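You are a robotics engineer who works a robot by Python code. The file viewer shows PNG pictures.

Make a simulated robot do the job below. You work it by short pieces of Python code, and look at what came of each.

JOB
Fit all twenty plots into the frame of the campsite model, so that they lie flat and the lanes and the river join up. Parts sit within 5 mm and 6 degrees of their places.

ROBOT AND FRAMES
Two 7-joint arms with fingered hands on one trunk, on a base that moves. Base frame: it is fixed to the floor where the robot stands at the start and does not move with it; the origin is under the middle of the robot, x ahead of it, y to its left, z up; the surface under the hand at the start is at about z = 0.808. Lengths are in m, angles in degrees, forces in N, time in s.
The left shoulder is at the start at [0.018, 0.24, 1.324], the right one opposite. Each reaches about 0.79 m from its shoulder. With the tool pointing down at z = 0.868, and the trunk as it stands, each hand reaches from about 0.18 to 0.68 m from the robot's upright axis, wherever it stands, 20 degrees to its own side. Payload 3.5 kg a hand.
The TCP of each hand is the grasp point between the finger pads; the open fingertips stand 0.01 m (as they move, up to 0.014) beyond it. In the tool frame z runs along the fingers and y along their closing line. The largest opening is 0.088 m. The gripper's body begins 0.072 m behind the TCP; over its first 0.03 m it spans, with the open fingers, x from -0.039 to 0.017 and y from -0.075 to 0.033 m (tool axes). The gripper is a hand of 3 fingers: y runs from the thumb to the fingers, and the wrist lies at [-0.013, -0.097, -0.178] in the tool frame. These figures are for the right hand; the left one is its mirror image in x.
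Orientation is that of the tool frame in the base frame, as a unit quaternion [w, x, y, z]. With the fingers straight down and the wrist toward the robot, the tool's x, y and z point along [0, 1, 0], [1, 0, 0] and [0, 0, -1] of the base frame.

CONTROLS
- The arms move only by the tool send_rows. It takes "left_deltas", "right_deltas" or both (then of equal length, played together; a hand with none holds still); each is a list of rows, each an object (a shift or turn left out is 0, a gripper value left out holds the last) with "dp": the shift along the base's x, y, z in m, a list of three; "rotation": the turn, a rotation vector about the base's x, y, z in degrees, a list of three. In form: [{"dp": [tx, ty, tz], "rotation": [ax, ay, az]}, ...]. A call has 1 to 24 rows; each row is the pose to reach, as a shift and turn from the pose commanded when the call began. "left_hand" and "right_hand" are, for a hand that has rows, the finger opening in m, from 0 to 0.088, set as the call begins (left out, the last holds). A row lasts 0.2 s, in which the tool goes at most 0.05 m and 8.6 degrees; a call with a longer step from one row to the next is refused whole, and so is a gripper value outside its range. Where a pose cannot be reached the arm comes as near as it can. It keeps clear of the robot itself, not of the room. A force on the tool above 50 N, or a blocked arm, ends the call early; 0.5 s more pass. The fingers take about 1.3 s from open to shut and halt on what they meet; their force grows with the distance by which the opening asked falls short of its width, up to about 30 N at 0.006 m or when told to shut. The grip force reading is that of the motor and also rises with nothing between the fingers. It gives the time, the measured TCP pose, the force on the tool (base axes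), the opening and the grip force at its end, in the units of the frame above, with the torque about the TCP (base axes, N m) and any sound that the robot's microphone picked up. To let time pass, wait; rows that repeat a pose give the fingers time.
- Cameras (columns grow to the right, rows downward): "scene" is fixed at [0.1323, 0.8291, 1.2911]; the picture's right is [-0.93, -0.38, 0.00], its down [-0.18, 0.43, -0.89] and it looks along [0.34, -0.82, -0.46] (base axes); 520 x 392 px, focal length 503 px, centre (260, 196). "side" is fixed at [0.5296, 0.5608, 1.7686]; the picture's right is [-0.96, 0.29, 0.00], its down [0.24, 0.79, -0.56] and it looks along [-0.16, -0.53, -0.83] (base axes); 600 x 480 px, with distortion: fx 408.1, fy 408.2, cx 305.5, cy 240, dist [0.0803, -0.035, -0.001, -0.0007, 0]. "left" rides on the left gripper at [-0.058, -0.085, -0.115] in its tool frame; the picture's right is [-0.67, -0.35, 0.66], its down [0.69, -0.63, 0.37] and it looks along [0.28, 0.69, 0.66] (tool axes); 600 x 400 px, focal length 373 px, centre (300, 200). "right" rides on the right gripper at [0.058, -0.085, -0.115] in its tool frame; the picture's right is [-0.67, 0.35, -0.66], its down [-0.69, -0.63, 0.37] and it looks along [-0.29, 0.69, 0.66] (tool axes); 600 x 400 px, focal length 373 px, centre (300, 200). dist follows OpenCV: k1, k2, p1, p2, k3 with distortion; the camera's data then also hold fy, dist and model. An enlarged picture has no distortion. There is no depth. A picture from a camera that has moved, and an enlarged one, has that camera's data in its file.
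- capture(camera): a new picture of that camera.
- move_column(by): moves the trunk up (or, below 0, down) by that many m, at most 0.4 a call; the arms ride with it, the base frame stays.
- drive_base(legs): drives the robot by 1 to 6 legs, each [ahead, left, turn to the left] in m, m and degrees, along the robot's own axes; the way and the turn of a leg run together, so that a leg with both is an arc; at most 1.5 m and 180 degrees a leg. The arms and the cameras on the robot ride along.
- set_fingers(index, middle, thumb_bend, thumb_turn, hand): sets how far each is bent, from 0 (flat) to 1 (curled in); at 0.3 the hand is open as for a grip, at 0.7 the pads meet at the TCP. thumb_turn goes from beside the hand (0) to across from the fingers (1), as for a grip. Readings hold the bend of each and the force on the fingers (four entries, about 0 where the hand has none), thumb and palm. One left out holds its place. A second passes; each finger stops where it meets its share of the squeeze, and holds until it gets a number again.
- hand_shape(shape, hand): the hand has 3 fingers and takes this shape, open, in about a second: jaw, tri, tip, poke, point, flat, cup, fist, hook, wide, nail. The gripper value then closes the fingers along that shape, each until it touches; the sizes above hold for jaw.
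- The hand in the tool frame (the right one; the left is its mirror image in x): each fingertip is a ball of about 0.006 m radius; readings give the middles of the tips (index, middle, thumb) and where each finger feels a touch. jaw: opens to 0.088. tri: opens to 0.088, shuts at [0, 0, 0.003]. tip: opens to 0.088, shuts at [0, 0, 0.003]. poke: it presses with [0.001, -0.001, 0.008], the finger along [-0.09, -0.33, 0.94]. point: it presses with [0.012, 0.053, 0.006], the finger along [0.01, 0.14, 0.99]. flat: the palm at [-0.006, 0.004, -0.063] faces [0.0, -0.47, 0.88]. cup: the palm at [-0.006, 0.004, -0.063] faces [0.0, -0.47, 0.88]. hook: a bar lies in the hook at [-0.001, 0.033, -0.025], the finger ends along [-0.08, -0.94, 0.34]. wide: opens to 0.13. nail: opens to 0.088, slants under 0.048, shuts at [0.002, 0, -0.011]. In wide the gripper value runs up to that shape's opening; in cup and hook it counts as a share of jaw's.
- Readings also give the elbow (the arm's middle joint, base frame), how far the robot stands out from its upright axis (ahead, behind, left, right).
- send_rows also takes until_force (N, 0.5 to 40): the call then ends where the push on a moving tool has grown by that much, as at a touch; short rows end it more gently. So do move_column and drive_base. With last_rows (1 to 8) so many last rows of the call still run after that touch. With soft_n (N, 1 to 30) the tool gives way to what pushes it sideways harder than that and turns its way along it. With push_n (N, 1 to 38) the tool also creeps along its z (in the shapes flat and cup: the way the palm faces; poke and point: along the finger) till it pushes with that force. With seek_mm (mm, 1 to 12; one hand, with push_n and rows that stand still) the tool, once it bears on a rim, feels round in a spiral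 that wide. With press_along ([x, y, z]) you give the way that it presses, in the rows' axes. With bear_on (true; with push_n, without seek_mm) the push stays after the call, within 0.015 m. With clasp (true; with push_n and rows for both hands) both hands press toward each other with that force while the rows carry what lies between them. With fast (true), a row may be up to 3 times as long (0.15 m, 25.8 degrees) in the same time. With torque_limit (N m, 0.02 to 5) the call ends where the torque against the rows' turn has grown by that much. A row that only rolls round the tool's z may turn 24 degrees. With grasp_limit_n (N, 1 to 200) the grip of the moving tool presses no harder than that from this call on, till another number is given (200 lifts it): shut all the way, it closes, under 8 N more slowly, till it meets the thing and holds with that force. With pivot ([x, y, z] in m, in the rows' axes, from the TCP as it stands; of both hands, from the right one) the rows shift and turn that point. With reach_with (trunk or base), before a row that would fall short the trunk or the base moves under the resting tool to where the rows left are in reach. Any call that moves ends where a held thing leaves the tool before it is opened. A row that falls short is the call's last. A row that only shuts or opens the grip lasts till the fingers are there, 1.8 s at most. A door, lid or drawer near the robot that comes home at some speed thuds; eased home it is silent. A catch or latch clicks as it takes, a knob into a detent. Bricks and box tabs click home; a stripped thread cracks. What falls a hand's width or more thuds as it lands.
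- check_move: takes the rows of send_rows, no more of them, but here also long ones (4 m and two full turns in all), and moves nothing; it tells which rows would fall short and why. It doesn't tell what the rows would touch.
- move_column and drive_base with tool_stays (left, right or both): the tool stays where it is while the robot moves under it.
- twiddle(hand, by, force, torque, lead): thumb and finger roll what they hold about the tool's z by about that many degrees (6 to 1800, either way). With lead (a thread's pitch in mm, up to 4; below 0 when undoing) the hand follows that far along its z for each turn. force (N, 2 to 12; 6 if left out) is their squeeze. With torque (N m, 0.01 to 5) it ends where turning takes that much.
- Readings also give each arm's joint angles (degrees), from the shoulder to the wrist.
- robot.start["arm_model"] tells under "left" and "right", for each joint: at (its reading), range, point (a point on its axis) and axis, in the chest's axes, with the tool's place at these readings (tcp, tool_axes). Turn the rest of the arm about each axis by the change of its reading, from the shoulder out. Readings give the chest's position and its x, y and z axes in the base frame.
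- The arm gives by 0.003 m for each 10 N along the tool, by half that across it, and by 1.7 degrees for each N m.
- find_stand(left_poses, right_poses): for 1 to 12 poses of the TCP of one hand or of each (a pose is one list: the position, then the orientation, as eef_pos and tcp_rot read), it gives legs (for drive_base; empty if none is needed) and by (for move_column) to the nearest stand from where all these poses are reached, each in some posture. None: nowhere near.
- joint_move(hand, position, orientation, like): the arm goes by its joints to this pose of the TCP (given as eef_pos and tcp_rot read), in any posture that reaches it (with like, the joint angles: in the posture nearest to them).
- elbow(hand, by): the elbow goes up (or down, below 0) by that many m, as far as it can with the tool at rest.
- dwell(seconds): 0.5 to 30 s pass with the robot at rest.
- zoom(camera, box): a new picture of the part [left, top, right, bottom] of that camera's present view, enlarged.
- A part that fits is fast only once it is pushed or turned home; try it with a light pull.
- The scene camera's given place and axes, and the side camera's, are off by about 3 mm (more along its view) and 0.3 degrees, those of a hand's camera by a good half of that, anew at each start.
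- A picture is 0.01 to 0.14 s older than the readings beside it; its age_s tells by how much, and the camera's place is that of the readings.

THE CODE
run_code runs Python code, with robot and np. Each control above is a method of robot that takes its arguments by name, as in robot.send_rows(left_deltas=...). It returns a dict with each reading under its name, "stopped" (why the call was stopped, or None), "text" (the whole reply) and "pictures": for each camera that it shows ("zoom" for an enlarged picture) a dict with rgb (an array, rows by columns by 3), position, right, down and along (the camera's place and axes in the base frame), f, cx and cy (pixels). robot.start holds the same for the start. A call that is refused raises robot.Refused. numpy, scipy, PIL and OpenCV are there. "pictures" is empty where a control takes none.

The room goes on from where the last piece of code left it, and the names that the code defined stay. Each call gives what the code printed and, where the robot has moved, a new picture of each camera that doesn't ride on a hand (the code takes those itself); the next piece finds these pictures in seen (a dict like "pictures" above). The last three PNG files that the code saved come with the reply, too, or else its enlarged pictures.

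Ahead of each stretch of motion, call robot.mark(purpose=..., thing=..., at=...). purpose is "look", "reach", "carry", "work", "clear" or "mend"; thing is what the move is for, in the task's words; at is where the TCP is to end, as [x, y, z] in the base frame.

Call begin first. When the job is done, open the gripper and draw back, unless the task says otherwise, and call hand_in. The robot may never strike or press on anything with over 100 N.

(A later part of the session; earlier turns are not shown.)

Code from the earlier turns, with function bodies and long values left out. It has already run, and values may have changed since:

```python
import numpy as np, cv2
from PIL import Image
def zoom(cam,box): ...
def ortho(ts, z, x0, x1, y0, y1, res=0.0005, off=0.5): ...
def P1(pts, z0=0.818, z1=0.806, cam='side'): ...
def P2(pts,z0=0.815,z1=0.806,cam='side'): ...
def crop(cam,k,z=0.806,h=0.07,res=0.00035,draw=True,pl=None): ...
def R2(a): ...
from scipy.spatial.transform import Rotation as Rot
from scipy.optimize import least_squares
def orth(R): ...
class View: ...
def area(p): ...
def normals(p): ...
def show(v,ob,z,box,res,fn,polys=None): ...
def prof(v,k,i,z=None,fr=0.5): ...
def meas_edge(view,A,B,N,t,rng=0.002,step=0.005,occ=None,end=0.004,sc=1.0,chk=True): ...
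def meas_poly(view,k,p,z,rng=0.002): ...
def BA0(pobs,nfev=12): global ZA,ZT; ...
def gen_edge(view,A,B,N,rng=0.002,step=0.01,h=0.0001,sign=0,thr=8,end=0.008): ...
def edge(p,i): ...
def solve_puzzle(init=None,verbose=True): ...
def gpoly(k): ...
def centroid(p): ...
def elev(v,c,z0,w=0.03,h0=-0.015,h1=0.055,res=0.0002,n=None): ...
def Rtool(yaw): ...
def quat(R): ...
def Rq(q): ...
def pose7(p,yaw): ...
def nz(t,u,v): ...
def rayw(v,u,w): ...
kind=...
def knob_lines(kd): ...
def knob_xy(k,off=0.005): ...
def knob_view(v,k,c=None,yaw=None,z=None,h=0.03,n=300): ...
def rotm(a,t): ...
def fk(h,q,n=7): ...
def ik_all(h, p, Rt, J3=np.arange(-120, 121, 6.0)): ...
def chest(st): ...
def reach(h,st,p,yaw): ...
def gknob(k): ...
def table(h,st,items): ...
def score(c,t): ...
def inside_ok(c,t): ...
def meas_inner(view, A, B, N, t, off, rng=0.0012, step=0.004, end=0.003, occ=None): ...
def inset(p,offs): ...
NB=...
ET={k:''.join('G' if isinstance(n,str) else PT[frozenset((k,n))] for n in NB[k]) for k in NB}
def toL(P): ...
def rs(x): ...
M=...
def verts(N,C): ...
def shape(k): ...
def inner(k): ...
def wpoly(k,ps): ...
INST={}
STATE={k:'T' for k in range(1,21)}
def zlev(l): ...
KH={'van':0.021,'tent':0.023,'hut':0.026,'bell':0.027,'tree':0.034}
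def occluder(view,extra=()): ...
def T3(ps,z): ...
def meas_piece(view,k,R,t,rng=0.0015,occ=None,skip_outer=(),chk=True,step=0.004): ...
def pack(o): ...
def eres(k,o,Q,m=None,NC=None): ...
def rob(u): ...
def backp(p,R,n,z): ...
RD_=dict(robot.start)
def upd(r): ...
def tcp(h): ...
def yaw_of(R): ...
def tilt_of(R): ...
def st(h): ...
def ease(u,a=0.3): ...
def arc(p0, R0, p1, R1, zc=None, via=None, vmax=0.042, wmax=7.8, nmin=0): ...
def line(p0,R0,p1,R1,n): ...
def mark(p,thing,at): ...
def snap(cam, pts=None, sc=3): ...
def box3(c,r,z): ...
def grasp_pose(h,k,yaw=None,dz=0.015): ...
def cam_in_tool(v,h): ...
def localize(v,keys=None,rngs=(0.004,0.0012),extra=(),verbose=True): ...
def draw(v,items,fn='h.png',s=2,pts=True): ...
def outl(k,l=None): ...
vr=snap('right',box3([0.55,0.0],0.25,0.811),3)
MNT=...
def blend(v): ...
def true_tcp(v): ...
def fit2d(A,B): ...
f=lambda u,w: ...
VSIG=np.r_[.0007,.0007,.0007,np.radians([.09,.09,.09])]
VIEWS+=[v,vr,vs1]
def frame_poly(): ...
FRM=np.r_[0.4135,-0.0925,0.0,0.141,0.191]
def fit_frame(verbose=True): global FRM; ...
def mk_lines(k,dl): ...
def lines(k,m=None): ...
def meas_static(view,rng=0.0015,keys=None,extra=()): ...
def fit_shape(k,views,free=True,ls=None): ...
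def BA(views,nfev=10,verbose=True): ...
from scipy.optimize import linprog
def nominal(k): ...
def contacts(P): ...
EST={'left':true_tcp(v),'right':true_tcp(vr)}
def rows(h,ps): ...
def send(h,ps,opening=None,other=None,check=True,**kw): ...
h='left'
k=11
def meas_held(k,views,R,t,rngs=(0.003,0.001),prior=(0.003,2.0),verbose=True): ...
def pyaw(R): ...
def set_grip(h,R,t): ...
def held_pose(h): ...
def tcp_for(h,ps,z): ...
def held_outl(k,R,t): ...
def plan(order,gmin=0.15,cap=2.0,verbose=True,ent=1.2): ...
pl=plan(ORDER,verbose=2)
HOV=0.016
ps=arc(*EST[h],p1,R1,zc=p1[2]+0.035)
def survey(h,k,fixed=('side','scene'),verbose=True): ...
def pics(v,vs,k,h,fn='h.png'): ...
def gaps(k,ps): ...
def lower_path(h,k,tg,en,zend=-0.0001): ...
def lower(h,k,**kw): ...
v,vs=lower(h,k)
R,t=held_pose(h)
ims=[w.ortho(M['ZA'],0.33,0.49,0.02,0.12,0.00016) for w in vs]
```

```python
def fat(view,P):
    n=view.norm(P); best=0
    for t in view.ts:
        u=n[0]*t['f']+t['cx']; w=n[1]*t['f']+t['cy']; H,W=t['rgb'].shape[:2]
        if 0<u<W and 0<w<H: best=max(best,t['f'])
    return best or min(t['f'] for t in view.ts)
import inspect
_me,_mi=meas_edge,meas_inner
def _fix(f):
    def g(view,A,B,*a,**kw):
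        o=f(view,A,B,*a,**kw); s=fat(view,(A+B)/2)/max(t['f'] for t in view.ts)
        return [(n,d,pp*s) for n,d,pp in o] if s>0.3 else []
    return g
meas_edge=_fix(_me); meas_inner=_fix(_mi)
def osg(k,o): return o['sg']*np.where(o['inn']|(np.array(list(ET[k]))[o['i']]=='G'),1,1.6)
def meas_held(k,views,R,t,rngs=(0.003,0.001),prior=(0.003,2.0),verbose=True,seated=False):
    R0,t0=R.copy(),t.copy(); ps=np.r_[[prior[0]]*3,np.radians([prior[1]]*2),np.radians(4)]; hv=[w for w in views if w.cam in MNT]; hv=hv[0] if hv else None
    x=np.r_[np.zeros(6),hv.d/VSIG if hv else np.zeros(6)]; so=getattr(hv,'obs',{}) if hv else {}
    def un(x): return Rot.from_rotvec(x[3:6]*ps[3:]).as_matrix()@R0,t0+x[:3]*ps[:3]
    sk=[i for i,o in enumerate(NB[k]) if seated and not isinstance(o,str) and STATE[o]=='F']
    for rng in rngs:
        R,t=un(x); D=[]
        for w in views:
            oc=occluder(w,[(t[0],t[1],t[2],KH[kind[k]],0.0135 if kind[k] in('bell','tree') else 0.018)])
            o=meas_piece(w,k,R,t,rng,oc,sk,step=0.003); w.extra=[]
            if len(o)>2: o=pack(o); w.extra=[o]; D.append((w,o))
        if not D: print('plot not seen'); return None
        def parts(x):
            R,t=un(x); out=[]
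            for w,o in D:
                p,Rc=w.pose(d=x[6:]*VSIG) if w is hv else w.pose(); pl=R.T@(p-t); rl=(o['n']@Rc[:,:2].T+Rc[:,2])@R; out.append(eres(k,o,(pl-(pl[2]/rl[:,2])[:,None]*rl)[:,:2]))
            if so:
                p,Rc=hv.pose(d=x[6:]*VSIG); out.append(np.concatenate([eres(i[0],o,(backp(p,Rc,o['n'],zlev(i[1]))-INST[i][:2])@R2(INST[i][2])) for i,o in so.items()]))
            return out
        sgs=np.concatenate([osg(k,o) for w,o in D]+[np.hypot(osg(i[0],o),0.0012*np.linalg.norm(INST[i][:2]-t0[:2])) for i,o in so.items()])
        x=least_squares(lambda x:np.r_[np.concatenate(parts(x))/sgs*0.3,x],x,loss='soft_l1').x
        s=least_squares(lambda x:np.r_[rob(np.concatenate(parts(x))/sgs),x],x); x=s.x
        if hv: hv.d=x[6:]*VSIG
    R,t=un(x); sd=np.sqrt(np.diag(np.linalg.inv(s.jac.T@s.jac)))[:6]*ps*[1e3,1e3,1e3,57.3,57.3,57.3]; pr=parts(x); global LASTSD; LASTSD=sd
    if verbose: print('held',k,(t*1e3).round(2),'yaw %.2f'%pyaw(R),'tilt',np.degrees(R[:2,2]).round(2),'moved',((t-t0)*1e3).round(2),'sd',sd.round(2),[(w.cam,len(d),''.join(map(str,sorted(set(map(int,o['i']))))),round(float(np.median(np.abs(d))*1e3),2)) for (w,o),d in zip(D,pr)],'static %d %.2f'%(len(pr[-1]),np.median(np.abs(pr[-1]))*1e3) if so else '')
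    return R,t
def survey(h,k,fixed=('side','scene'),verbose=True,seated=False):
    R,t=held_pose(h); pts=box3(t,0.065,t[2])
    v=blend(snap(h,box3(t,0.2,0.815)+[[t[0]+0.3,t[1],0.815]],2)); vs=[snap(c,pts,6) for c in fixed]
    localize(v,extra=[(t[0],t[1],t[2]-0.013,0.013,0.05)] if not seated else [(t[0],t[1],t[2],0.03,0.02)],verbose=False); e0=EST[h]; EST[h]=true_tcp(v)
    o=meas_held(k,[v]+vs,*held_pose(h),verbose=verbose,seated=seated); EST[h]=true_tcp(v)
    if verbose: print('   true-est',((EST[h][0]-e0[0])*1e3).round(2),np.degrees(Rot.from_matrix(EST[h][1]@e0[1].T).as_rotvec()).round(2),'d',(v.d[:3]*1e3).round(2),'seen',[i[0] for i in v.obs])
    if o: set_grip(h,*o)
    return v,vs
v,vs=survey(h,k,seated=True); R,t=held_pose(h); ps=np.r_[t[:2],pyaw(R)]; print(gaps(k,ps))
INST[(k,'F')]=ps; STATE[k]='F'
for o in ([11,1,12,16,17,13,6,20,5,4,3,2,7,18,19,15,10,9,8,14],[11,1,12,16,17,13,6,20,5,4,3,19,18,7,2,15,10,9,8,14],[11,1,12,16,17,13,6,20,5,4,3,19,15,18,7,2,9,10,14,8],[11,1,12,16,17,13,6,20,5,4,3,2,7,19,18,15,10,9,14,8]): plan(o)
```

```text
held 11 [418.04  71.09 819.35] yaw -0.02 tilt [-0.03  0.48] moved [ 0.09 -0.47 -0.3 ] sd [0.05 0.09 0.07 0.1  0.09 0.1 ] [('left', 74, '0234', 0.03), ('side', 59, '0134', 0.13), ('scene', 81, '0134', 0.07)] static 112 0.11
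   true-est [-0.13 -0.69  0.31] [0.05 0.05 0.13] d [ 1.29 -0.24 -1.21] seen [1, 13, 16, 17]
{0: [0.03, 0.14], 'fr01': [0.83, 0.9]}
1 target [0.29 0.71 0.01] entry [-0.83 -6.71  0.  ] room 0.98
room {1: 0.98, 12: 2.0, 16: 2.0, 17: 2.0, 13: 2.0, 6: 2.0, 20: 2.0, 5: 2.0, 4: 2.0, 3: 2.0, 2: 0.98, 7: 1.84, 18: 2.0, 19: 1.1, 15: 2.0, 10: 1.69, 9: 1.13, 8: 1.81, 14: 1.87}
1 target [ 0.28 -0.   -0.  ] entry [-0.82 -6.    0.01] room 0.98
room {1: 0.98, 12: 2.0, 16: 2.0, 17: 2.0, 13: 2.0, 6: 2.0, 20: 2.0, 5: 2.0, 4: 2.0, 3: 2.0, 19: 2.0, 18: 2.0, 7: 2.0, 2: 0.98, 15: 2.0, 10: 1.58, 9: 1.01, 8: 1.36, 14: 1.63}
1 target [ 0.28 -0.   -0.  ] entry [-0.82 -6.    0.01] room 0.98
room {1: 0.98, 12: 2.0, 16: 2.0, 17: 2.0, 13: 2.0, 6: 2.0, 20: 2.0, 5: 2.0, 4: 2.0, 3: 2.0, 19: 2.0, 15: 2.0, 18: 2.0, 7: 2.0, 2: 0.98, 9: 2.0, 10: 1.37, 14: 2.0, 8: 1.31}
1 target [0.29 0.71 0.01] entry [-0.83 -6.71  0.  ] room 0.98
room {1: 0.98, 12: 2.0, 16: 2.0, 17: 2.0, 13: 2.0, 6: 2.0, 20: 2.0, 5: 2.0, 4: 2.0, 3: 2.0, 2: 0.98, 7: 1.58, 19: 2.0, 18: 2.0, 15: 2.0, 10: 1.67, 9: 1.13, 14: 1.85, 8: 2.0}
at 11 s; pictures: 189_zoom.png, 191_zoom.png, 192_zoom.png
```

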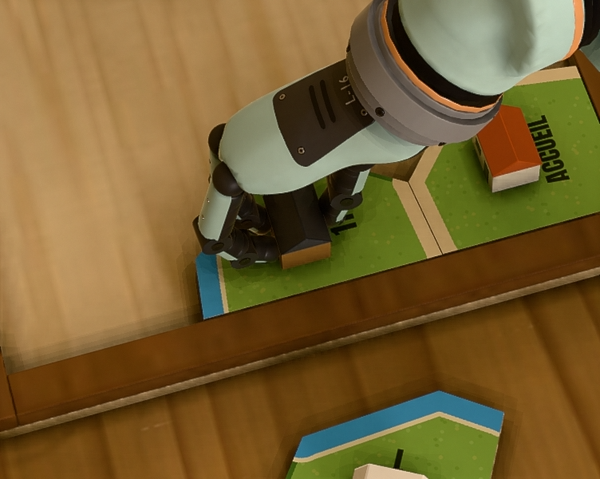

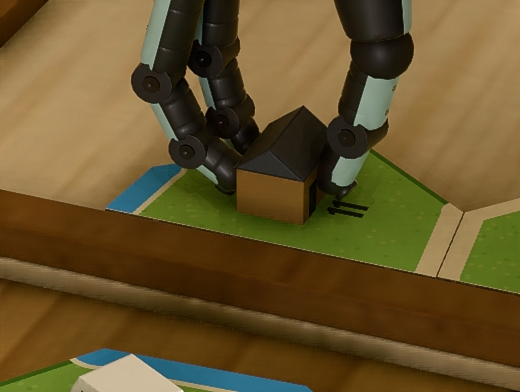

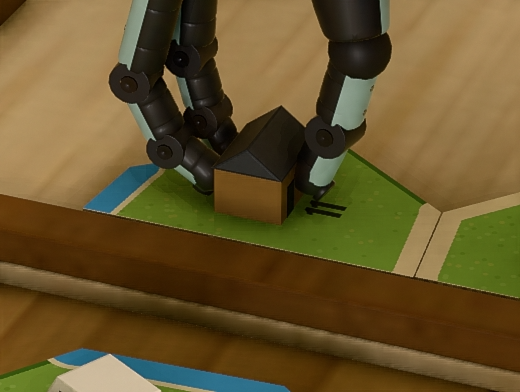

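```python
ORDER=[11,1,12,16,17,13,6,20,5,4,3,19,15,18,7,2,9,10,14,8]
DZ={'hut':0.013,'van':0.0135,'tent':0.0118,'bell':0.0118,'tree':0.024}; OPEN={'hut':0.038,'van':0.036,'tent':0.038,'bell':0.042,'tree':0.042}
def grasp_pose(h,k,yaw=None,up=0.0):
    ps=INST[(k,STATE[k])]; yaw=ps[2] if yaw is None else yaw; R=Rtool(yaw); sg=1 if h=='left' else -1
    return np.r_[ps[:2],zlev(STATE[k])+DZ[kind[k]]+up]-R[:,0]*0.002*sg+R[:,1]*0.0007,R
def fit_pose(k,views,rng=0.002,l='F'):
    for rg in(rng,0.0009):
        for w in views: meas_static(w,rg,[k])
        D=[(w.obs[(k,l)],backp(*w.pose(),w.obs[(k,l)]['n'],zlev(l))) for w in views if (k,l) in w.obs]
        if not D: return None
        I0=INST[(k,l)].copy(); f=lambda x:np.concatenate([eres(k,o,(Q-I0[:2]-x[:2]*1e-3)@R2(I0[2]+x[2])) for o,Q in D]); sg=np.concatenate([osg(k,o) for o,Q in D])
        x=least_squares(lambda x:np.r_[f(x)/sg*0.3,x/1.0],np.zeros(3),loss='soft_l1').x
        x=least_squares(lambda x:np.r_[rob(f(x)/sg),x/1.0],x).x; INST[(k,l)]=I0+x*[1e-3,1e-3,1]
    return len(sg),np.median(np.abs(f(x)))*1e3
def look_frame(keys=None,fn='f.png'):
    keys=[k for k in STATE if STATE[k]=='F' and k] if keys is None else keys
    pts=sum([box3(INST[(k,'F')],0.065,M['ZA']) for k in keys],[]); vs=[snap(c,pts,6) for c in('side','scene')]
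    for w in vs: w.ts=[t for t in w.ts if t['f']>1000]
    s=''
    for k in keys:
        a=INST[(k,'F')].copy(); o=fit_pose(k,vs); d=(INST[(k,'F')]-a)*[1e3,1e3,1]
        if o is None: s+=' %d:hidden'%k
        elif np.abs(d).max()>0.15 or o[1]>0.15 or k==keys[-1]: s+=' %d:%s n%d r%.2f'%(k,d.round(2),*o)
    print('frame check',s)
    if fn: show(vs[0],[],M['ZA'],(0.25,0.575,-0.305,0.12),0.0004,fn)
    return vs
def pregrasp_path(h,k,yaw=None,hold=2,zc=None,via=None):
    p,R=EST[h]; p1,R1=grasp_pose(h,k,yaw,0.036); zc=max(p1[2]+0.005,M['ZA']+0.07) if zc is None else zc
    ps=arc(p,R,p1,R1,zc=zc,via=via)
    if len(ps)+hold>24: ps=arc(p,R,p1,R1,zc=zc,via=via,vmax=0.046,wmax=8.3)
    return [(p,R)]*hold+ps
def fix(h,k,extra_fixed=False):
    p=EST[h][0]; v=blend(snap(h,box3(p,0.2,0.815)+[[p[0]+0.3,p[1],0.815]],2)); localize(v,verbose=False); e0=EST[h]; EST[h]=true_tcp(v)
    d={i[0]:(len(o['i']),round(float(np.median(np.abs(eres(i[0],o,(backp(*v.pose(),o['n'],zlev(i[1]))-INST[i][:2])@R2(INST[i][2])))))*1e3,2)) for i,o in v.obs.items()}
    print('fix true-est',((EST[h][0]-e0[0])*1e3).round(2),np.degrees(Rot.from_matrix(EST[h][1]@e0[1].T).as_rotvec()).round(2),'d',(v.d[:3]*1e3).round(2),d)
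    VIEWS.append(v); return v
h='left'; k=1
ps=pregrasp_path(h,k); print(len(ps))
mark('reach','plot 1',grasp_pose(h,k)[0])
r=send(h,ps,OPEN[kind[k]])
vs=look_frame([11]); print(gaps(11,INST[(11,'F')]))
v=fix(h,k); draw(v,[(outl(j),(255,0,255)) for j in (k,11)]);
```

```text
17
t 16.0 left [0.4158 0.199  0.8607] yaw 60.45 tilt [-0.03 -0.11] F [0.3, 0.3, -0.1] gap 0.0353 grip 0.0 elbow [0.1071, 0.2568, 1.0344] q [12.4, 6.0, -25.3, 89.4, 12.6, -116.9, 124.6] stop None
frame check  11:[-0.12  0.22  0.14] n124 r0.06
{'fr01': [0.76, 0.57], 0: [-0.14, 0.06]}
fix true-est [-0.3   0.36 -0.57] [-0.08  0.03 -0.  ] d [ 0.68  0.91 -0.84] {1: (68, 0.03), 3: (71, 0.14), 5: (9, 0.11), 17: (71, 0.1), 20: (45, 0.05)}
at 16 s; pictures: scene, side, f.png, h.png
```

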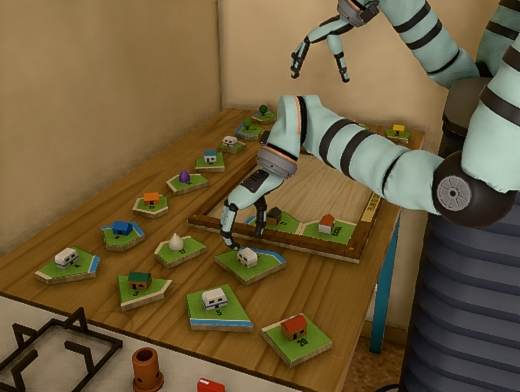

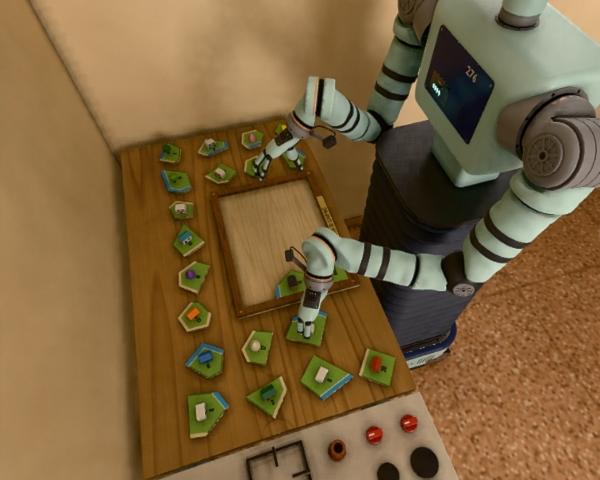

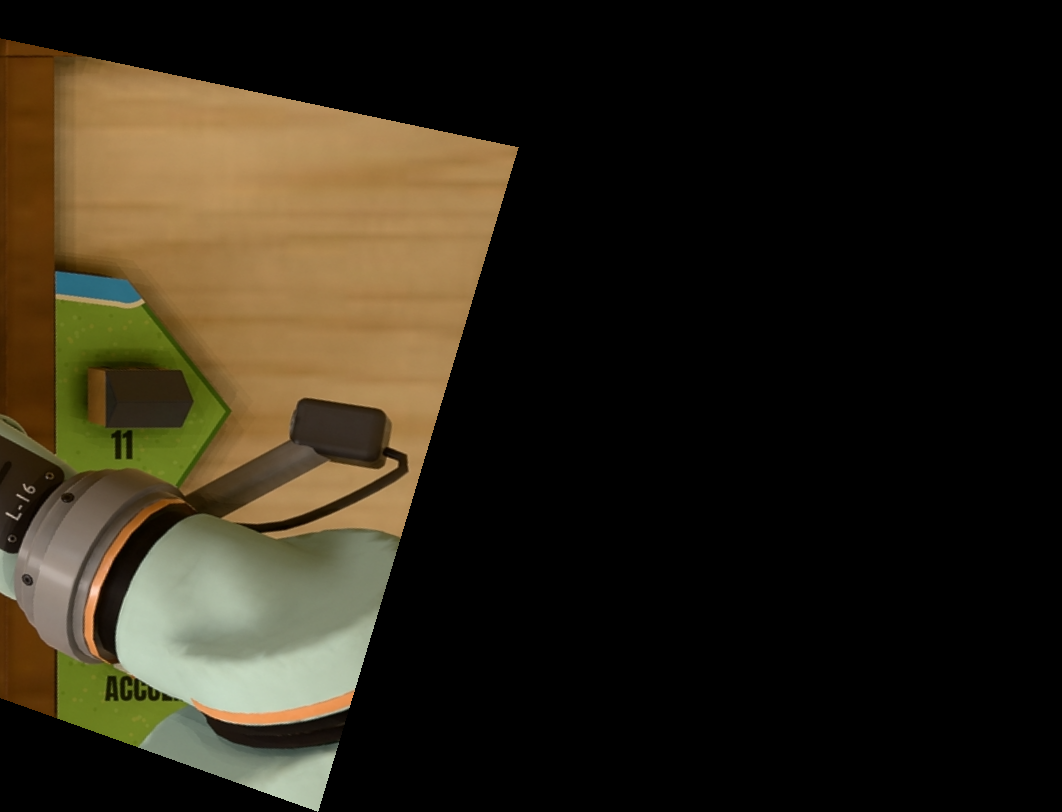

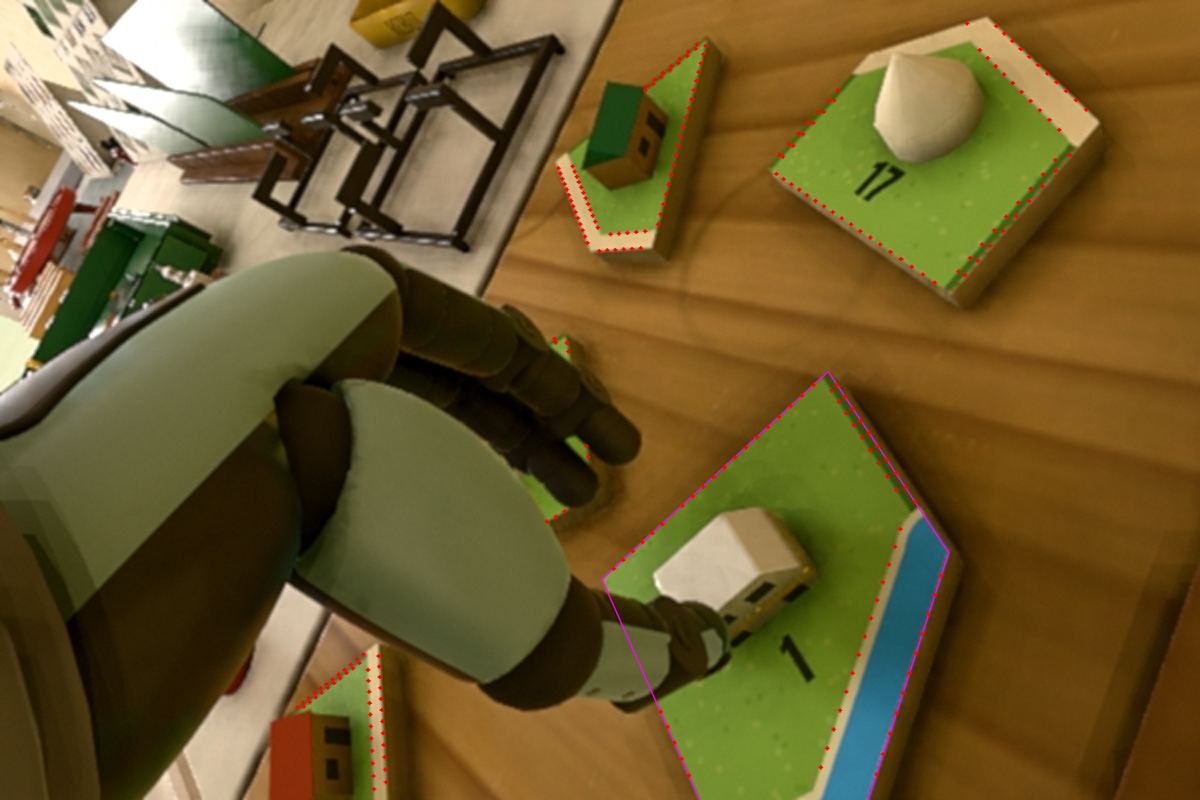

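```python
def recal(verbose=True):
    F0=FRM.copy(); keep={}
    for w in VIEWS: keep[id(w)]=w.obs; w.obs={i:o for i,o in w.obs.items() if i[1]=='T' or i[0]==0}
    BA(VIEWS,verbose=verbose); fit_frame(verbose)
    for w in VIEWS: w.obs=keep[id(w)]
    for (k,l),q in INST.items():
        if l=='F' and k: INST[(k,l)]=np.r_[FRM[:2]+R2(FRM[2]-F0[2])@((q[:2]-F0[:2])*FRM[3:5]/F0[3:5]),q[2]+FRM[2]-F0[2]]
recal(); EST[h]=true_tcp(v)
def grasp(h,k,yaw=None,force=10):
    pg,Rg=grasp_pose(h,k,yaw); r=send(h,line(*EST[h],pg,Rg,4),check=False)
    r=send(h,[EST[h]],0.0,check=False,grasp_limit_n=force); tips=np.array(RD_[h+'_fingertips'])
    print('   fingers',RD_[h+'_finger forces'],'tips',(tips*1e3).round(1).tolist(),'touch',RD_.get(h+'_touch'))
    R,t=T3(INST[(k,STATE[k])],zlev(STATE[k])); STATE[k]='H'; set_grip(h,R,t)
    v,vs=survey(h,k); return v,vs
def carry(h,k,via=None,lift=0.035):
    global pl
    pl=plan(ORDER); mark('carry','plot %d'%k,tcp_for(h,pl[k][0],M['ZA'])[0])
    p1,R1=tcp_for(h,pl[k][1],M['ZA']+HOV); ps=arc(*EST[h],p1,R1,zc=p1[2]+lift,via=via); r=send(h,ps)
    v,vs=survey(h,k); R,t=held_pose(h); print('to entry',((pl[k][1][:2]-t[:2])*1e3).round(2),round(pl[k][1][2]-pyaw(R),2),'height %.2f'%((t[2]-M['ZA'])*1e3)); return v,vs
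v,vs=grasp(h,k)
assert RD_[h+'_finger_gap']>0.008 and RD_[h+'_finger forces'][4]>2
v,vs=carry(h,k); pics(v,vs,k,h)
```

```text
side [ 0.24 -1.12  0.46] [ 0.036 -0.047 -0.044]
scene [ 0.58 -2.42  4.72] [ 0.078 -0.088  0.27 ]
left [ 0.34  1.62 -0.82] [ 0.094  0.083 -0.076]
right [-0.4  -0.73  0.01] [ 0.066 -0.167  0.081]
ZT 0.81148 ZA 0.81933 mad [0.06 0.07 0.09 0.1  0.1  0.1  0.12 0.1  0.07] d rms [0.32 0.41 0.14 0.04 0.06 0.04]
frame [412.05 -91.51   0.02 140.51 190.55] [('side', 0, 27, -0.12), ('side', 1, 15, -0.03), ('side', 3, 18, -0.08), ('scene', 0, 31, 0.06), ('scene', 2, 29, -0.0), ('scene', 3, 19, 0.32), ('left', 0, 13, 0.01), ('right', 0, 29, 0.02)]
t 17.0 left [0.4168 0.1991 0.8249] yaw 60.45 tilt [-0.03 -0.11] F [-0.2, 0.2, -1.5] gap 0.0353 grip 0.3 elbow [0.1117, 0.2621, 1.0369] q [13.6, 7.5, -28.7, 82.0, 11.2, -109.9, 126.9] stop None
t 18.6 left [0.4168 0.199  0.8249] yaw 60.45 tilt [-0.03 -0.11] F [0.9, 0.1, -0.5] gap 0.0148 grip 9.7 elbow [0.1091, 0.259, 1.0349] q [13.6, 7.5, -28.7, 82.1, 11.3, -109.8, 126.9] stop None
   fingers [5.4, 3.1, 0.1, 0.1, 8.6, 0.1] tips [[-4.3, 13.6, 2.6], [9.7, 13.6, 2.8], [0.2, -12.9, 2.0]] touch [[-0.0049, 0.0088, 0.0029], [0.0091, 0.0091, 0.0032], [-0.0002, -0.0086, 0.002]]
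held 1 [414.45 198.48 811.88] yaw 61.64 tilt [0.32 0.15] moved [-0.38  0.75  0.53] sd [0.04 0.06 0.05 0.08 0.06 0.06] [('left', 82, '0134', 0.03), ('side', 92, '01234', 0.12), ('scene', 91, '01234', 0.06)] static 138 0.09
   true-est [ 0.07 -0.63  0.16] [-0.19  0.01 -0.11] d [ 0.06  1.19 -0.98] seen [3, 5, 17, 20]
1 target [ 0.28 -0.   -0.  ] entry [-0.86 -6.    0.1 ] room 1.08
room {1: 1.08, 12: 2.0, 16: 2.0, 17: 2.0, 13: 2.0, 6: 2.0, 20: 2.0, 5: 2.0, 4: 2.0, 3: 2.0, 19: 2.0, 15: 2.0, 18: 2.0, 7: 2.0, 2: 1.08, 9: 2.0, 10: 1.34, 14: 2.0, 8: 1.22}
t 23.0 left [0.5172 0.0523 0.849 ] yaw -1.13 tilt [0.57 0.08] F [-1.5, -0.5, 0.0] gap 0.0144 grip 9.4 elbow [0.2157, 0.2667, 1.0966] q [37.7, 13.0, -52.1, 66.3, 24.0, -67.5, 77.6] stop None
held 1 [517.28  54.36 834.98] yaw 0.63 tilt [ 0.26 -0.88] moved [-0.28 -0.54 -0.19] sd [0.06 0.08 0.08 0.11 0.08 0.08] [('left', 82, '0134', 0.03), ('side', 61, '1234', 0.09), ('scene', 88, '01234', 0.12)] static 142 0.09
   true-est [-1.11  0.56 -0.15] [ 0.36 -0.33  0.08] d [ 0.21  0.33 -0.23] seen [6, 13, 16, 17]
to entry [ 1.35 -0.24] -0.51 height 15.65
at 23 s; pictures: scene, side, h.png
```

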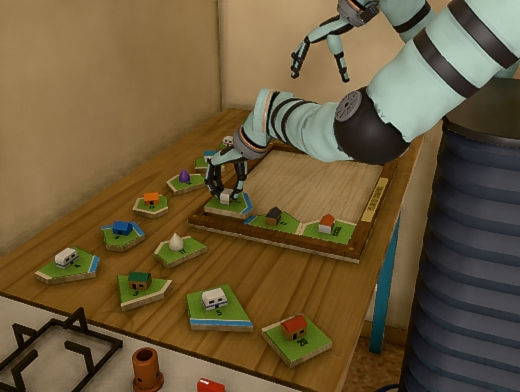

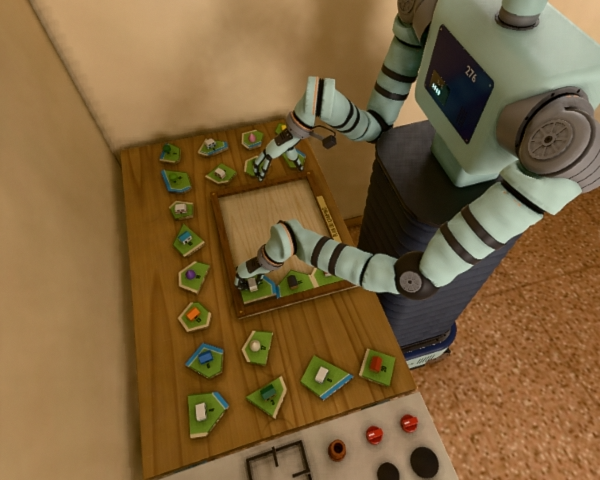

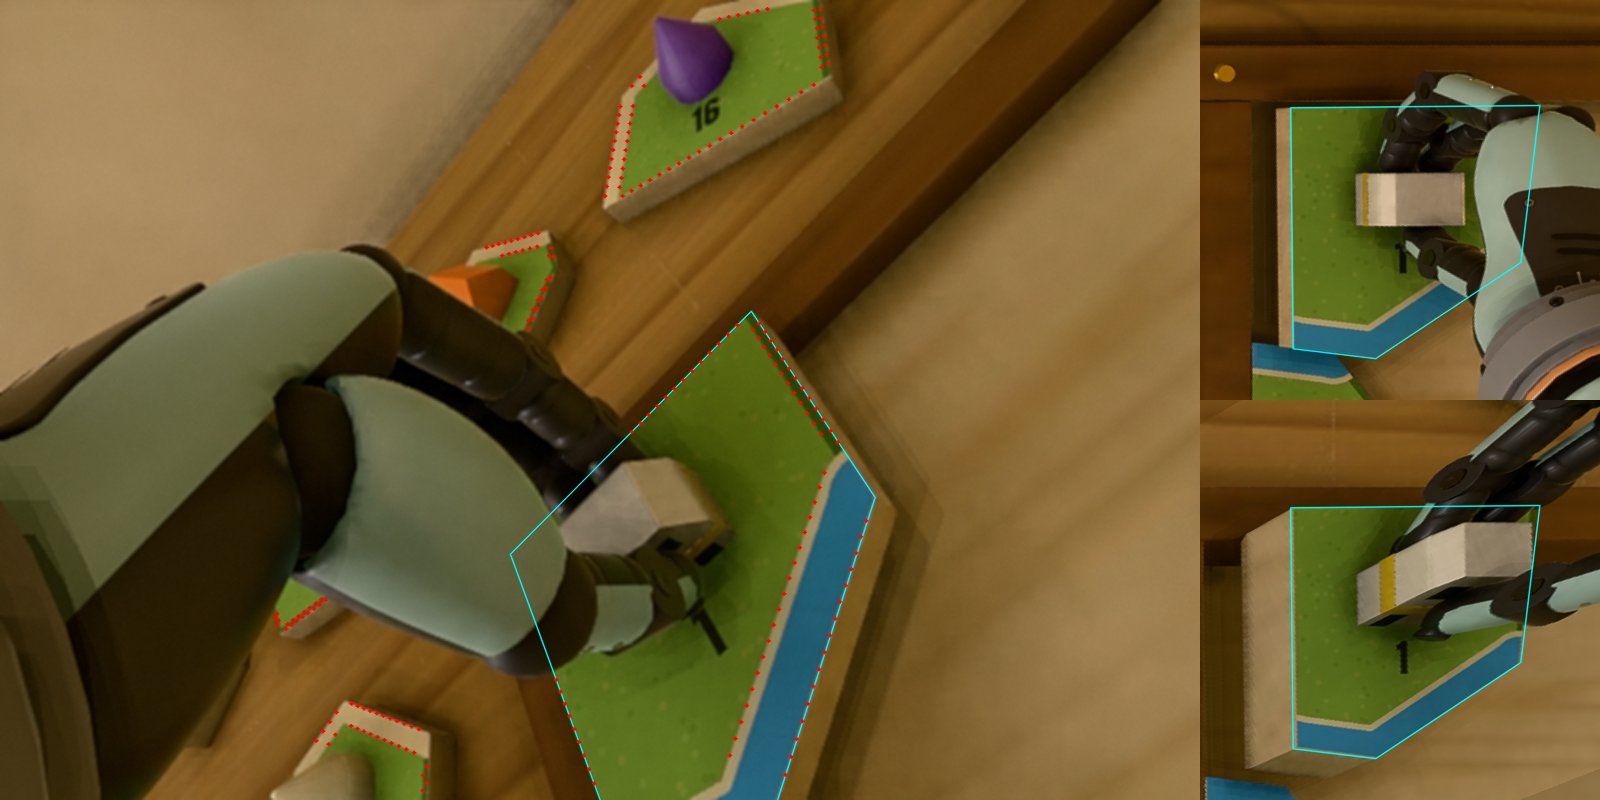

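```python
def plan(order,gmin=0.05,cap=2.0,verbose=True,ent=1.3):
    rest=[k for k in order if STATE[k]!='F']; P={k:(INST[(k,'F')] if STATE[k]=='F' else nominal(k)) for k in NB}; n=len(rest); ix={k:i for i,k in enumerate(rest)}
    nv=14*n+1; A=[]; B=[]; c=np.r_[np.zeros(6*n),-np.ones(n),-10,np.tile([0.005,0.005,2.5],n),np.tile([0.03,0.03,2.5],n),np.full(n,200.)]
    def co(k,E,nn): r=(E-P[k][:2])*1e3; return np.array([nn[0],nn[1],np.radians(r[0]*nn[1]-r[1]*nn[0])])
    for a,b,E,nn,g in contacts(P):
        if a not in ix and b not in ix: continue
        later=a if ix.get(a,-1)>ix.get(b,-1) else b
        for entry in(0,1):
            row=np.zeros(nv)
            for k,s in((a,1),(b,-1)):
                if k in ix: o=3*ix[k]+(3*n if entry and k==later else 0); row[o:o+3]+=s*co(k,E,nn)
            if entry: row[6*n+ix[later]]=1
            else:
                if ix[later]==0 and (b is None or b in NB[a]): c-=0.04*row
                row[13*n+1+ix[later]]=-1
            A.append(row); B.append(g*1e3-(0 if entry else gmin))
    for i in range(n):
        row=np.zeros(nv); row[7*n]=1; row[6*n+i]=-1; A.append(row); B.append(0)
    for j in range(3*n):
        for s in(1,-1):
            row=np.zeros(nv); row[j]=s; row[7*n+1+j]=-1; A.append(row); B.append(0)
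            row=np.zeros(nv); row[3*n+j]=s; row[j]=-s; row[10*n+1+j]=-1; A.append(row); B.append(0)
    bd=[(-2.5,2.5),(-2.5,2.5),(-1,1)]*n+[(-6,6),(-6,6),(-1.5,1.5)]*n+[(None,cap)]*(n+1)+[(0,None)]*(7*n)
    x=linprog(c,np.array(A),np.array(B),bounds=bd,method='highs').x; out={}
    for k,i in ix.items():
        tg=P[k]+x[3*i:3*i+3]*[1e-3,1e-3,1]; en=P[k]+x[3*n+3*i:][:3]*[1e-3,1e-3,1]; rm=x[6*n+i]
        if rm>ent: en=tg+(en-tg)*(ent-gmin)/(rm-gmin)
        out[k]=(tg,en,rm)
        if verbose==2 or (verbose and i==0): print(k,'target',x[3*i:3*i+3].round(2),'entry',((en-tg)*[1e3,1e3,1]).round(2),'room %.2f'%rm,gaps(k,tg) if i==0 else '')
    if verbose: print('room',{k:round(float(out[k][2]),2) for k in rest})
    return out
def lower_path(h,k,tg,en,zend=-0.0001,over=0.0003):
    R,t=held_pose(h); z0=t[2]-M['ZA']; a=tcp_for(h,en,M['ZA']+0.0138); ps=[]
    if z0>0.0135: ps+=line(*EST[h],*a,2 if np.linalg.norm(a[0]-EST[h][0])<0.008 else 3)
    for z in(0.0105,0.006,0.0022):
        if z<z0-0.001: ps.append(tcp_for(h,en,M['ZA']+z))
    d=tg-en; Ld=np.linalg.norm(d[:2]); d[:2]*=1+(over/Ld if Ld>0.0005 else 0)
    ps+=[tcp_for(h,en+d*u,M['ZA']+z) for u,z in(((0.3,0.0007),(0.8,0.0003),(1,zend)) if Ld<0.004 else ((0.15,0.0008),(0.5,0.0005),(0.85,0.0003),(1,zend)))]
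    return ps
def lower(h,k,**kw):
    tg,en,rm=pl[k]; r=send(h,lower_path(h,k,tg,en,**kw),until_force=5)
    v,vs=survey(h,k,seated=True); R,t=held_pose(h); ps=np.r_[t[:2],pyaw(R)]
    print('to target',((tg-ps)*[1e3,1e3,1]).round(2),'height %.2f'%((t[2]-M['ZA'])*1e3),'gaps',gaps(k,ps)); return v,vs
pl=plan(ORDER)
v,vs=lower(h,k); pics(v,vs,k,h)
```

```text
1 target [0.41 0.83 0.05] entry [-1.   -6.83  0.05] room 1.08 {11: [1.2, 1.25], 'fr01': [0.05, 0.05], 'fr10': [0.05, 0.12]}
room {1: 1.08, 12: 2.0, 16: 2.0, 17: 2.0, 13: 2.0, 6: 2.0, 20: 2.0, 5: 2.0, 4: 2.0, 3: 2.0, 19: 2.0, 15: 2.0, 18: 2.0, 7: 2.0, 2: 1.08, 9: 2.0, 10: 1.6, 14: 2.0, 8: 1.48}
t 25.4 left [0.5208 0.0597 0.8336] yaw -1.61 tilt [ 0.8  -0.82] F [-0.1, -1.0, -0.2] gap 0.0146 grip 9.9 elbow [0.2232, 0.2638, 1.0957] q [38.3, 13.8, -54.5, 63.1, 23.4, -62.0, 77.5] stop None
held 1 [519.81  60.63 819.67] yaw 0.05 tilt [0.11 0.51] moved [-0.33 -0.07  0.33] sd [0.06 0.09 0.09 0.13 0.09 0.08] [('left', 76, '0134', 0.03), ('side', 58, '1234', 0.11), ('scene', 80, '1234', 0.11)] static 117 0.09
   true-est [ 0.49 -0.55  0.15] [ 0.09 -0.02 -0.03] d [ 0.46  0.23 -1.01] seen [6, 13, 16, 17]
to target [-0.18  0.31  0.03] height 0.34 gaps {11: [1.42, 1.48], 'fr01': [0.33, 0.38], 'fr10': [-0.15, -0.03]}
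at 25 s; pictures: scene, side, h.png
```

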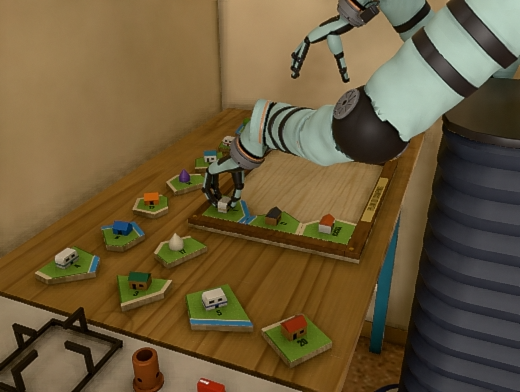

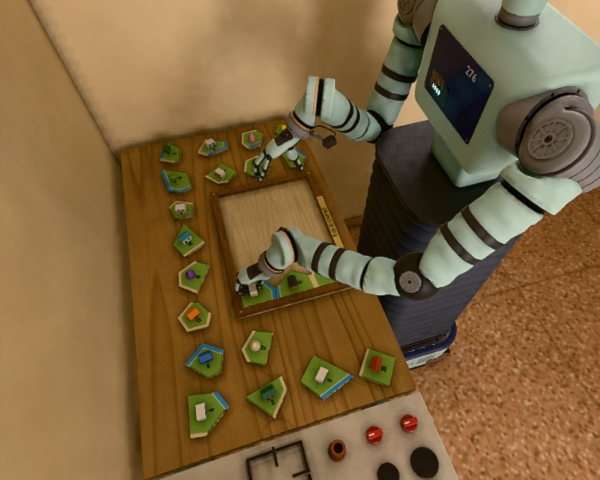

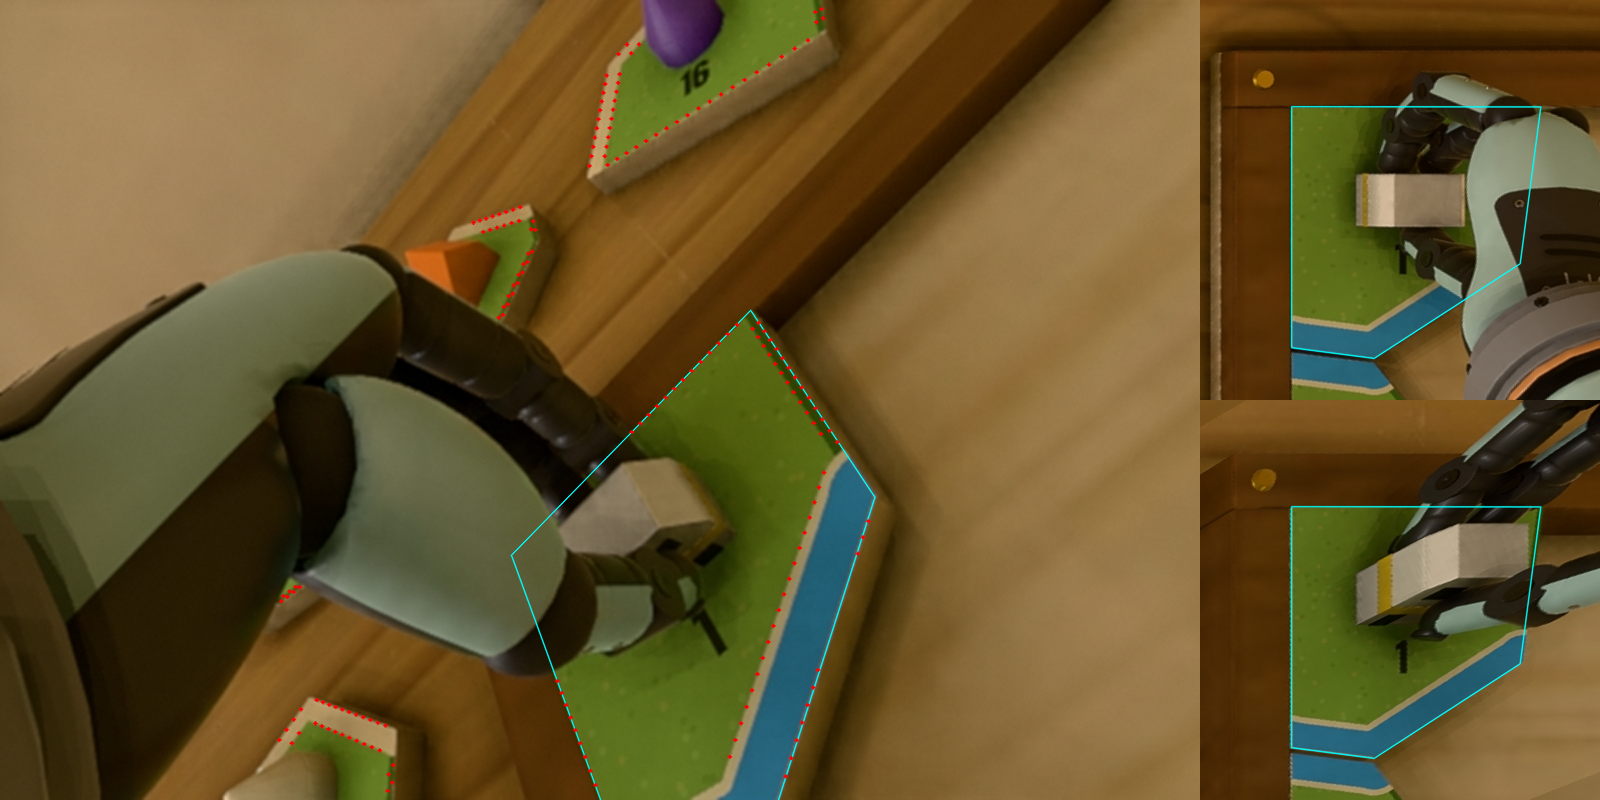

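```python
def settle(h,k):
    R,t=held_pose(h); INST[(k,'F')]=np.r_[t[:2],pyaw(R)]; STATE[k]='F'
settle('left',1)
pL=[EST['left']]*2+arc(*EST['left'],[0.40,0.33,1.06],Rtool(0),zc=1.06)
# rise clear of the caravan before going sideways
pL=[EST['left']]*2+arc(*EST['left'],[0.40,0.33,1.06],Rtool(0),zc=1.06,nmin=12); print(np.array([p for p,R in pL]))
EST['right']=true_tcp(vr)
h='right'; k=12
pR=pregrasp_path(h,k,60,hold=0); print(len(pL),len(pR))
mark('reach','plot 12',grasp_pose(h,k,60)[0])
r=send(h,pR,OPEN[kind[k]],other=(pL,0.042))
vs=look_frame([11,1]); print(gaps(1,INST[(1,'F')]))
v=fix(h,k); draw(v,[(outl(j),(255,0,255)) for j in (k,19,7,9)]);
```

```text
[[0.5203 0.0587 0.8329]
 [0.5203 0.0587 0.8329]
 [0.5203 0.0587 0.8384]
 [0.5203 0.0587 0.8551]
 [0.5194 0.0605 0.8829]
 [0.5153 0.07   0.9213]
 [0.5075 0.0875 0.9623]
 [0.4962 0.113  1.0021]
 [0.4827 0.1435 1.0324]
 [0.4691 0.1741 1.0516]
 [0.4555 0.2047 1.0597]
 [0.442  0.2352 1.06  ]
 [0.4284 0.2658 1.06  ]
 [0.416  0.2938 1.06  ]
 [0.4071 0.3139 1.06  ]
 [0.4018 0.326  1.06  ]
 [0.4    0.33   1.06  ]]
17 12
Traceback (most recent call last):
  File "code36", line 12, in <module>
    r=send(h,pR,OPEN[kind[k]],other=(pL,0.042))
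  File "code27", line 15, in send
    r=upd(robot.send_rows(**a,**kw)); st(h)
          ~~~~~~~~~~~~~~~^^^^^^^^^^
Refused: row 8 steps farther than a row can; nothing moved
at 25 s; pictures: scene, side
```

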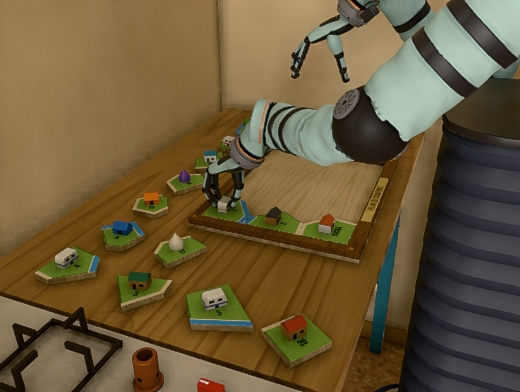

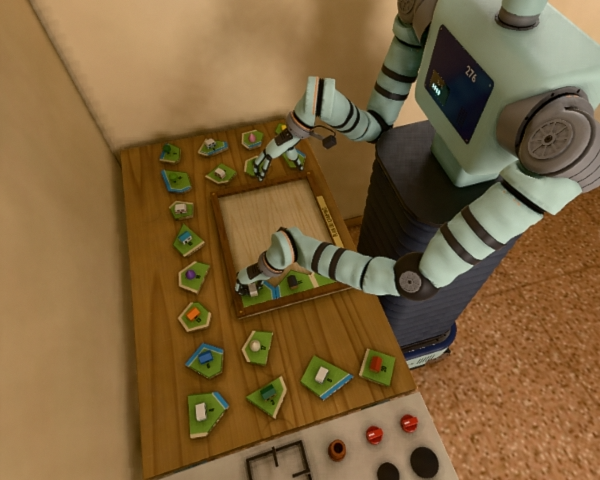

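```python
def arc(p0,R0,p1,R1,zc=None,via=None,nmax=24,nmin=0):
    p0=np.array(p0,float); p1=np.array(p1,float); zc=max(p0[2],p1[2]) if zc is None else max(zc,p0[2],p1[2])
    rv=Rot.from_matrix(R1@R0.T).as_rotvec(); ang=np.degrees(np.linalg.norm(rv)); c=(p0[:2]+p1[:2])/2 if via is None else 2*np.array(via)-(p0[:2]+p1[:2])/2
    dist=np.linalg.norm(c-p0[:2])+np.linalg.norm(p1[:2]-c); up=zc-p0[2]; dn=zc-p1[2]; a=0.3
    Th=max(dist/0.044,ang/8.0,1.5,nmin*(1-a))/(1-a); Tu=max(3.5,up/0.026) if up>0.002 else 0; Td=max(4,dn/0.024) if dn>0.002 else 0
    t0=min(Tu*0.5,2.2) if up>0.02 else 0; t1=t0+Th
    if dn>0.09: T=max(t1+1,Td); s0=T-Td
    elif dn>0.002: s0=max(t1-Td*0.5,Tu); T=s0+Td
    else: T=max(t1,Tu); s0=T
    t=np.linspace(0,T,600); u=ease((t-t0)/Th,a); z=p0[2]+(up*ease(t/Tu,0.4) if Tu else up*u)-(dn*ease((t-s0)/Td,0.4) if Td else dn*u)
    P=np.c_[((1-u)**2)[:,None]*p0[:2]+(2*u*(1-u))[:,None]*c+(u*u)[:,None]*p1[:2],z]
    need=np.maximum(np.linalg.norm(np.diff(P,axis=0),axis=1)/0.0485,np.diff(u)*ang/8.35)
    for sp in np.arange(1,3,0.03):
        s=np.r_[0,np.cumsum(np.maximum(need,np.diff(t)/sp))]
        if s[-1]<=nmax: break
    n=int(np.ceil(s[-1])); assert n<=nmax
    q=np.arange(1,n+1)*s[-1]/n
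    return [(np.array([np.interp(w,s,P[:,j]) for j in range(3)]),Rot.from_rotvec(rv*np.interp(w,s,u)).as_matrix()@R0) for w in q]
def pregrasp_path(h,k,yaw=None,hold=2,zc=None,via=None):
    p,R=EST[h]; p1,R1=grasp_pose(h,k,yaw,0.036); zc=max(p1[2]+0.005,M['ZA']+0.07) if zc is None else zc
    return [(p,R)]*hold+arc(p,R,p1,R1,zc=zc,via=via,nmax=24-hold)
pL=[EST['left']]*2+arc(*EST['left'],[0.40,0.33,1.06],Rtool(0),zc=1.06)
pR=pregrasp_path(h,k,60,hold=0); print(len(pL),len(pR),np.array([p for p,R in pR]))
mark('reach','plot 12',grasp_pose(h,k,60)[0])
r=send(h,pR,OPEN[kind[k]],other=(pL,0.042))
vs=look_frame([11,1]); print(gaps(1,INST[(1,'F')]))
v=fix(h,k); draw(v,[(outl(j),(255,0,255)) for j in (k,19,7,9)]);
```

```text
15 12 [[ 0.3916 -0.1089  1.0502]
 [ 0.3929 -0.1249  1.0502]
 [ 0.3949 -0.1516  1.0502]
 [ 0.3976 -0.1861  1.0502]
 [ 0.4003 -0.2209  1.0474]
 [ 0.403  -0.2557  1.0322]
 [ 0.4057 -0.2905  1.0042]
 [ 0.4081 -0.3222  0.9687]
 [ 0.4102 -0.3483  0.9299]
 [ 0.4114 -0.3641  0.8975]
 [ 0.4118 -0.3693  0.878 ]
 [ 0.4118 -0.3693  0.8715]]
t 29.4 right [ 0.4125 -0.3707  0.8739] yaw 59.62 tilt [-0.05  0.25] F [0.7, -0.6, -0.5] gap 0.04 grip 0.0 elbow [0.0942, -0.3827, 1.0705] q [10.6, 28.7, 10.2, 75.7, 91.1, -96.7, -45.4] stop None
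t 29.4 left [0.4001 0.3314 1.062 ] yaw -0.00 tilt [-0.08 -0.08] F [1.4, -0.6, -0.6] gap 0.0418 grip 0.1 elbow [0.0691, 0.5036, 1.1859] q [7.4, 63.2, -10.7, 126.6, 68.7, -88.4, 66.7] stop None
frame check  1:[-0.06 -0.07 -0.06] n156 r0.07
{11: [1.34, 1.47], 'fr01': [0.35, 0.48], 'fr10': [-0.12, 0.08]}
fix true-est [ 0.56 -0.57  1.42] [ 0.13  0.14 -0.25] d [-0.41 -0.29  0.07] {10: (42, 0.15), 12: (66, 0.07), 13: (22, 0.09), 15: (38, 0.11), 16: (64, 0.12), 19: (27, 0.06)}
at 29 s; pictures: scene, side, f.png, h.png
```

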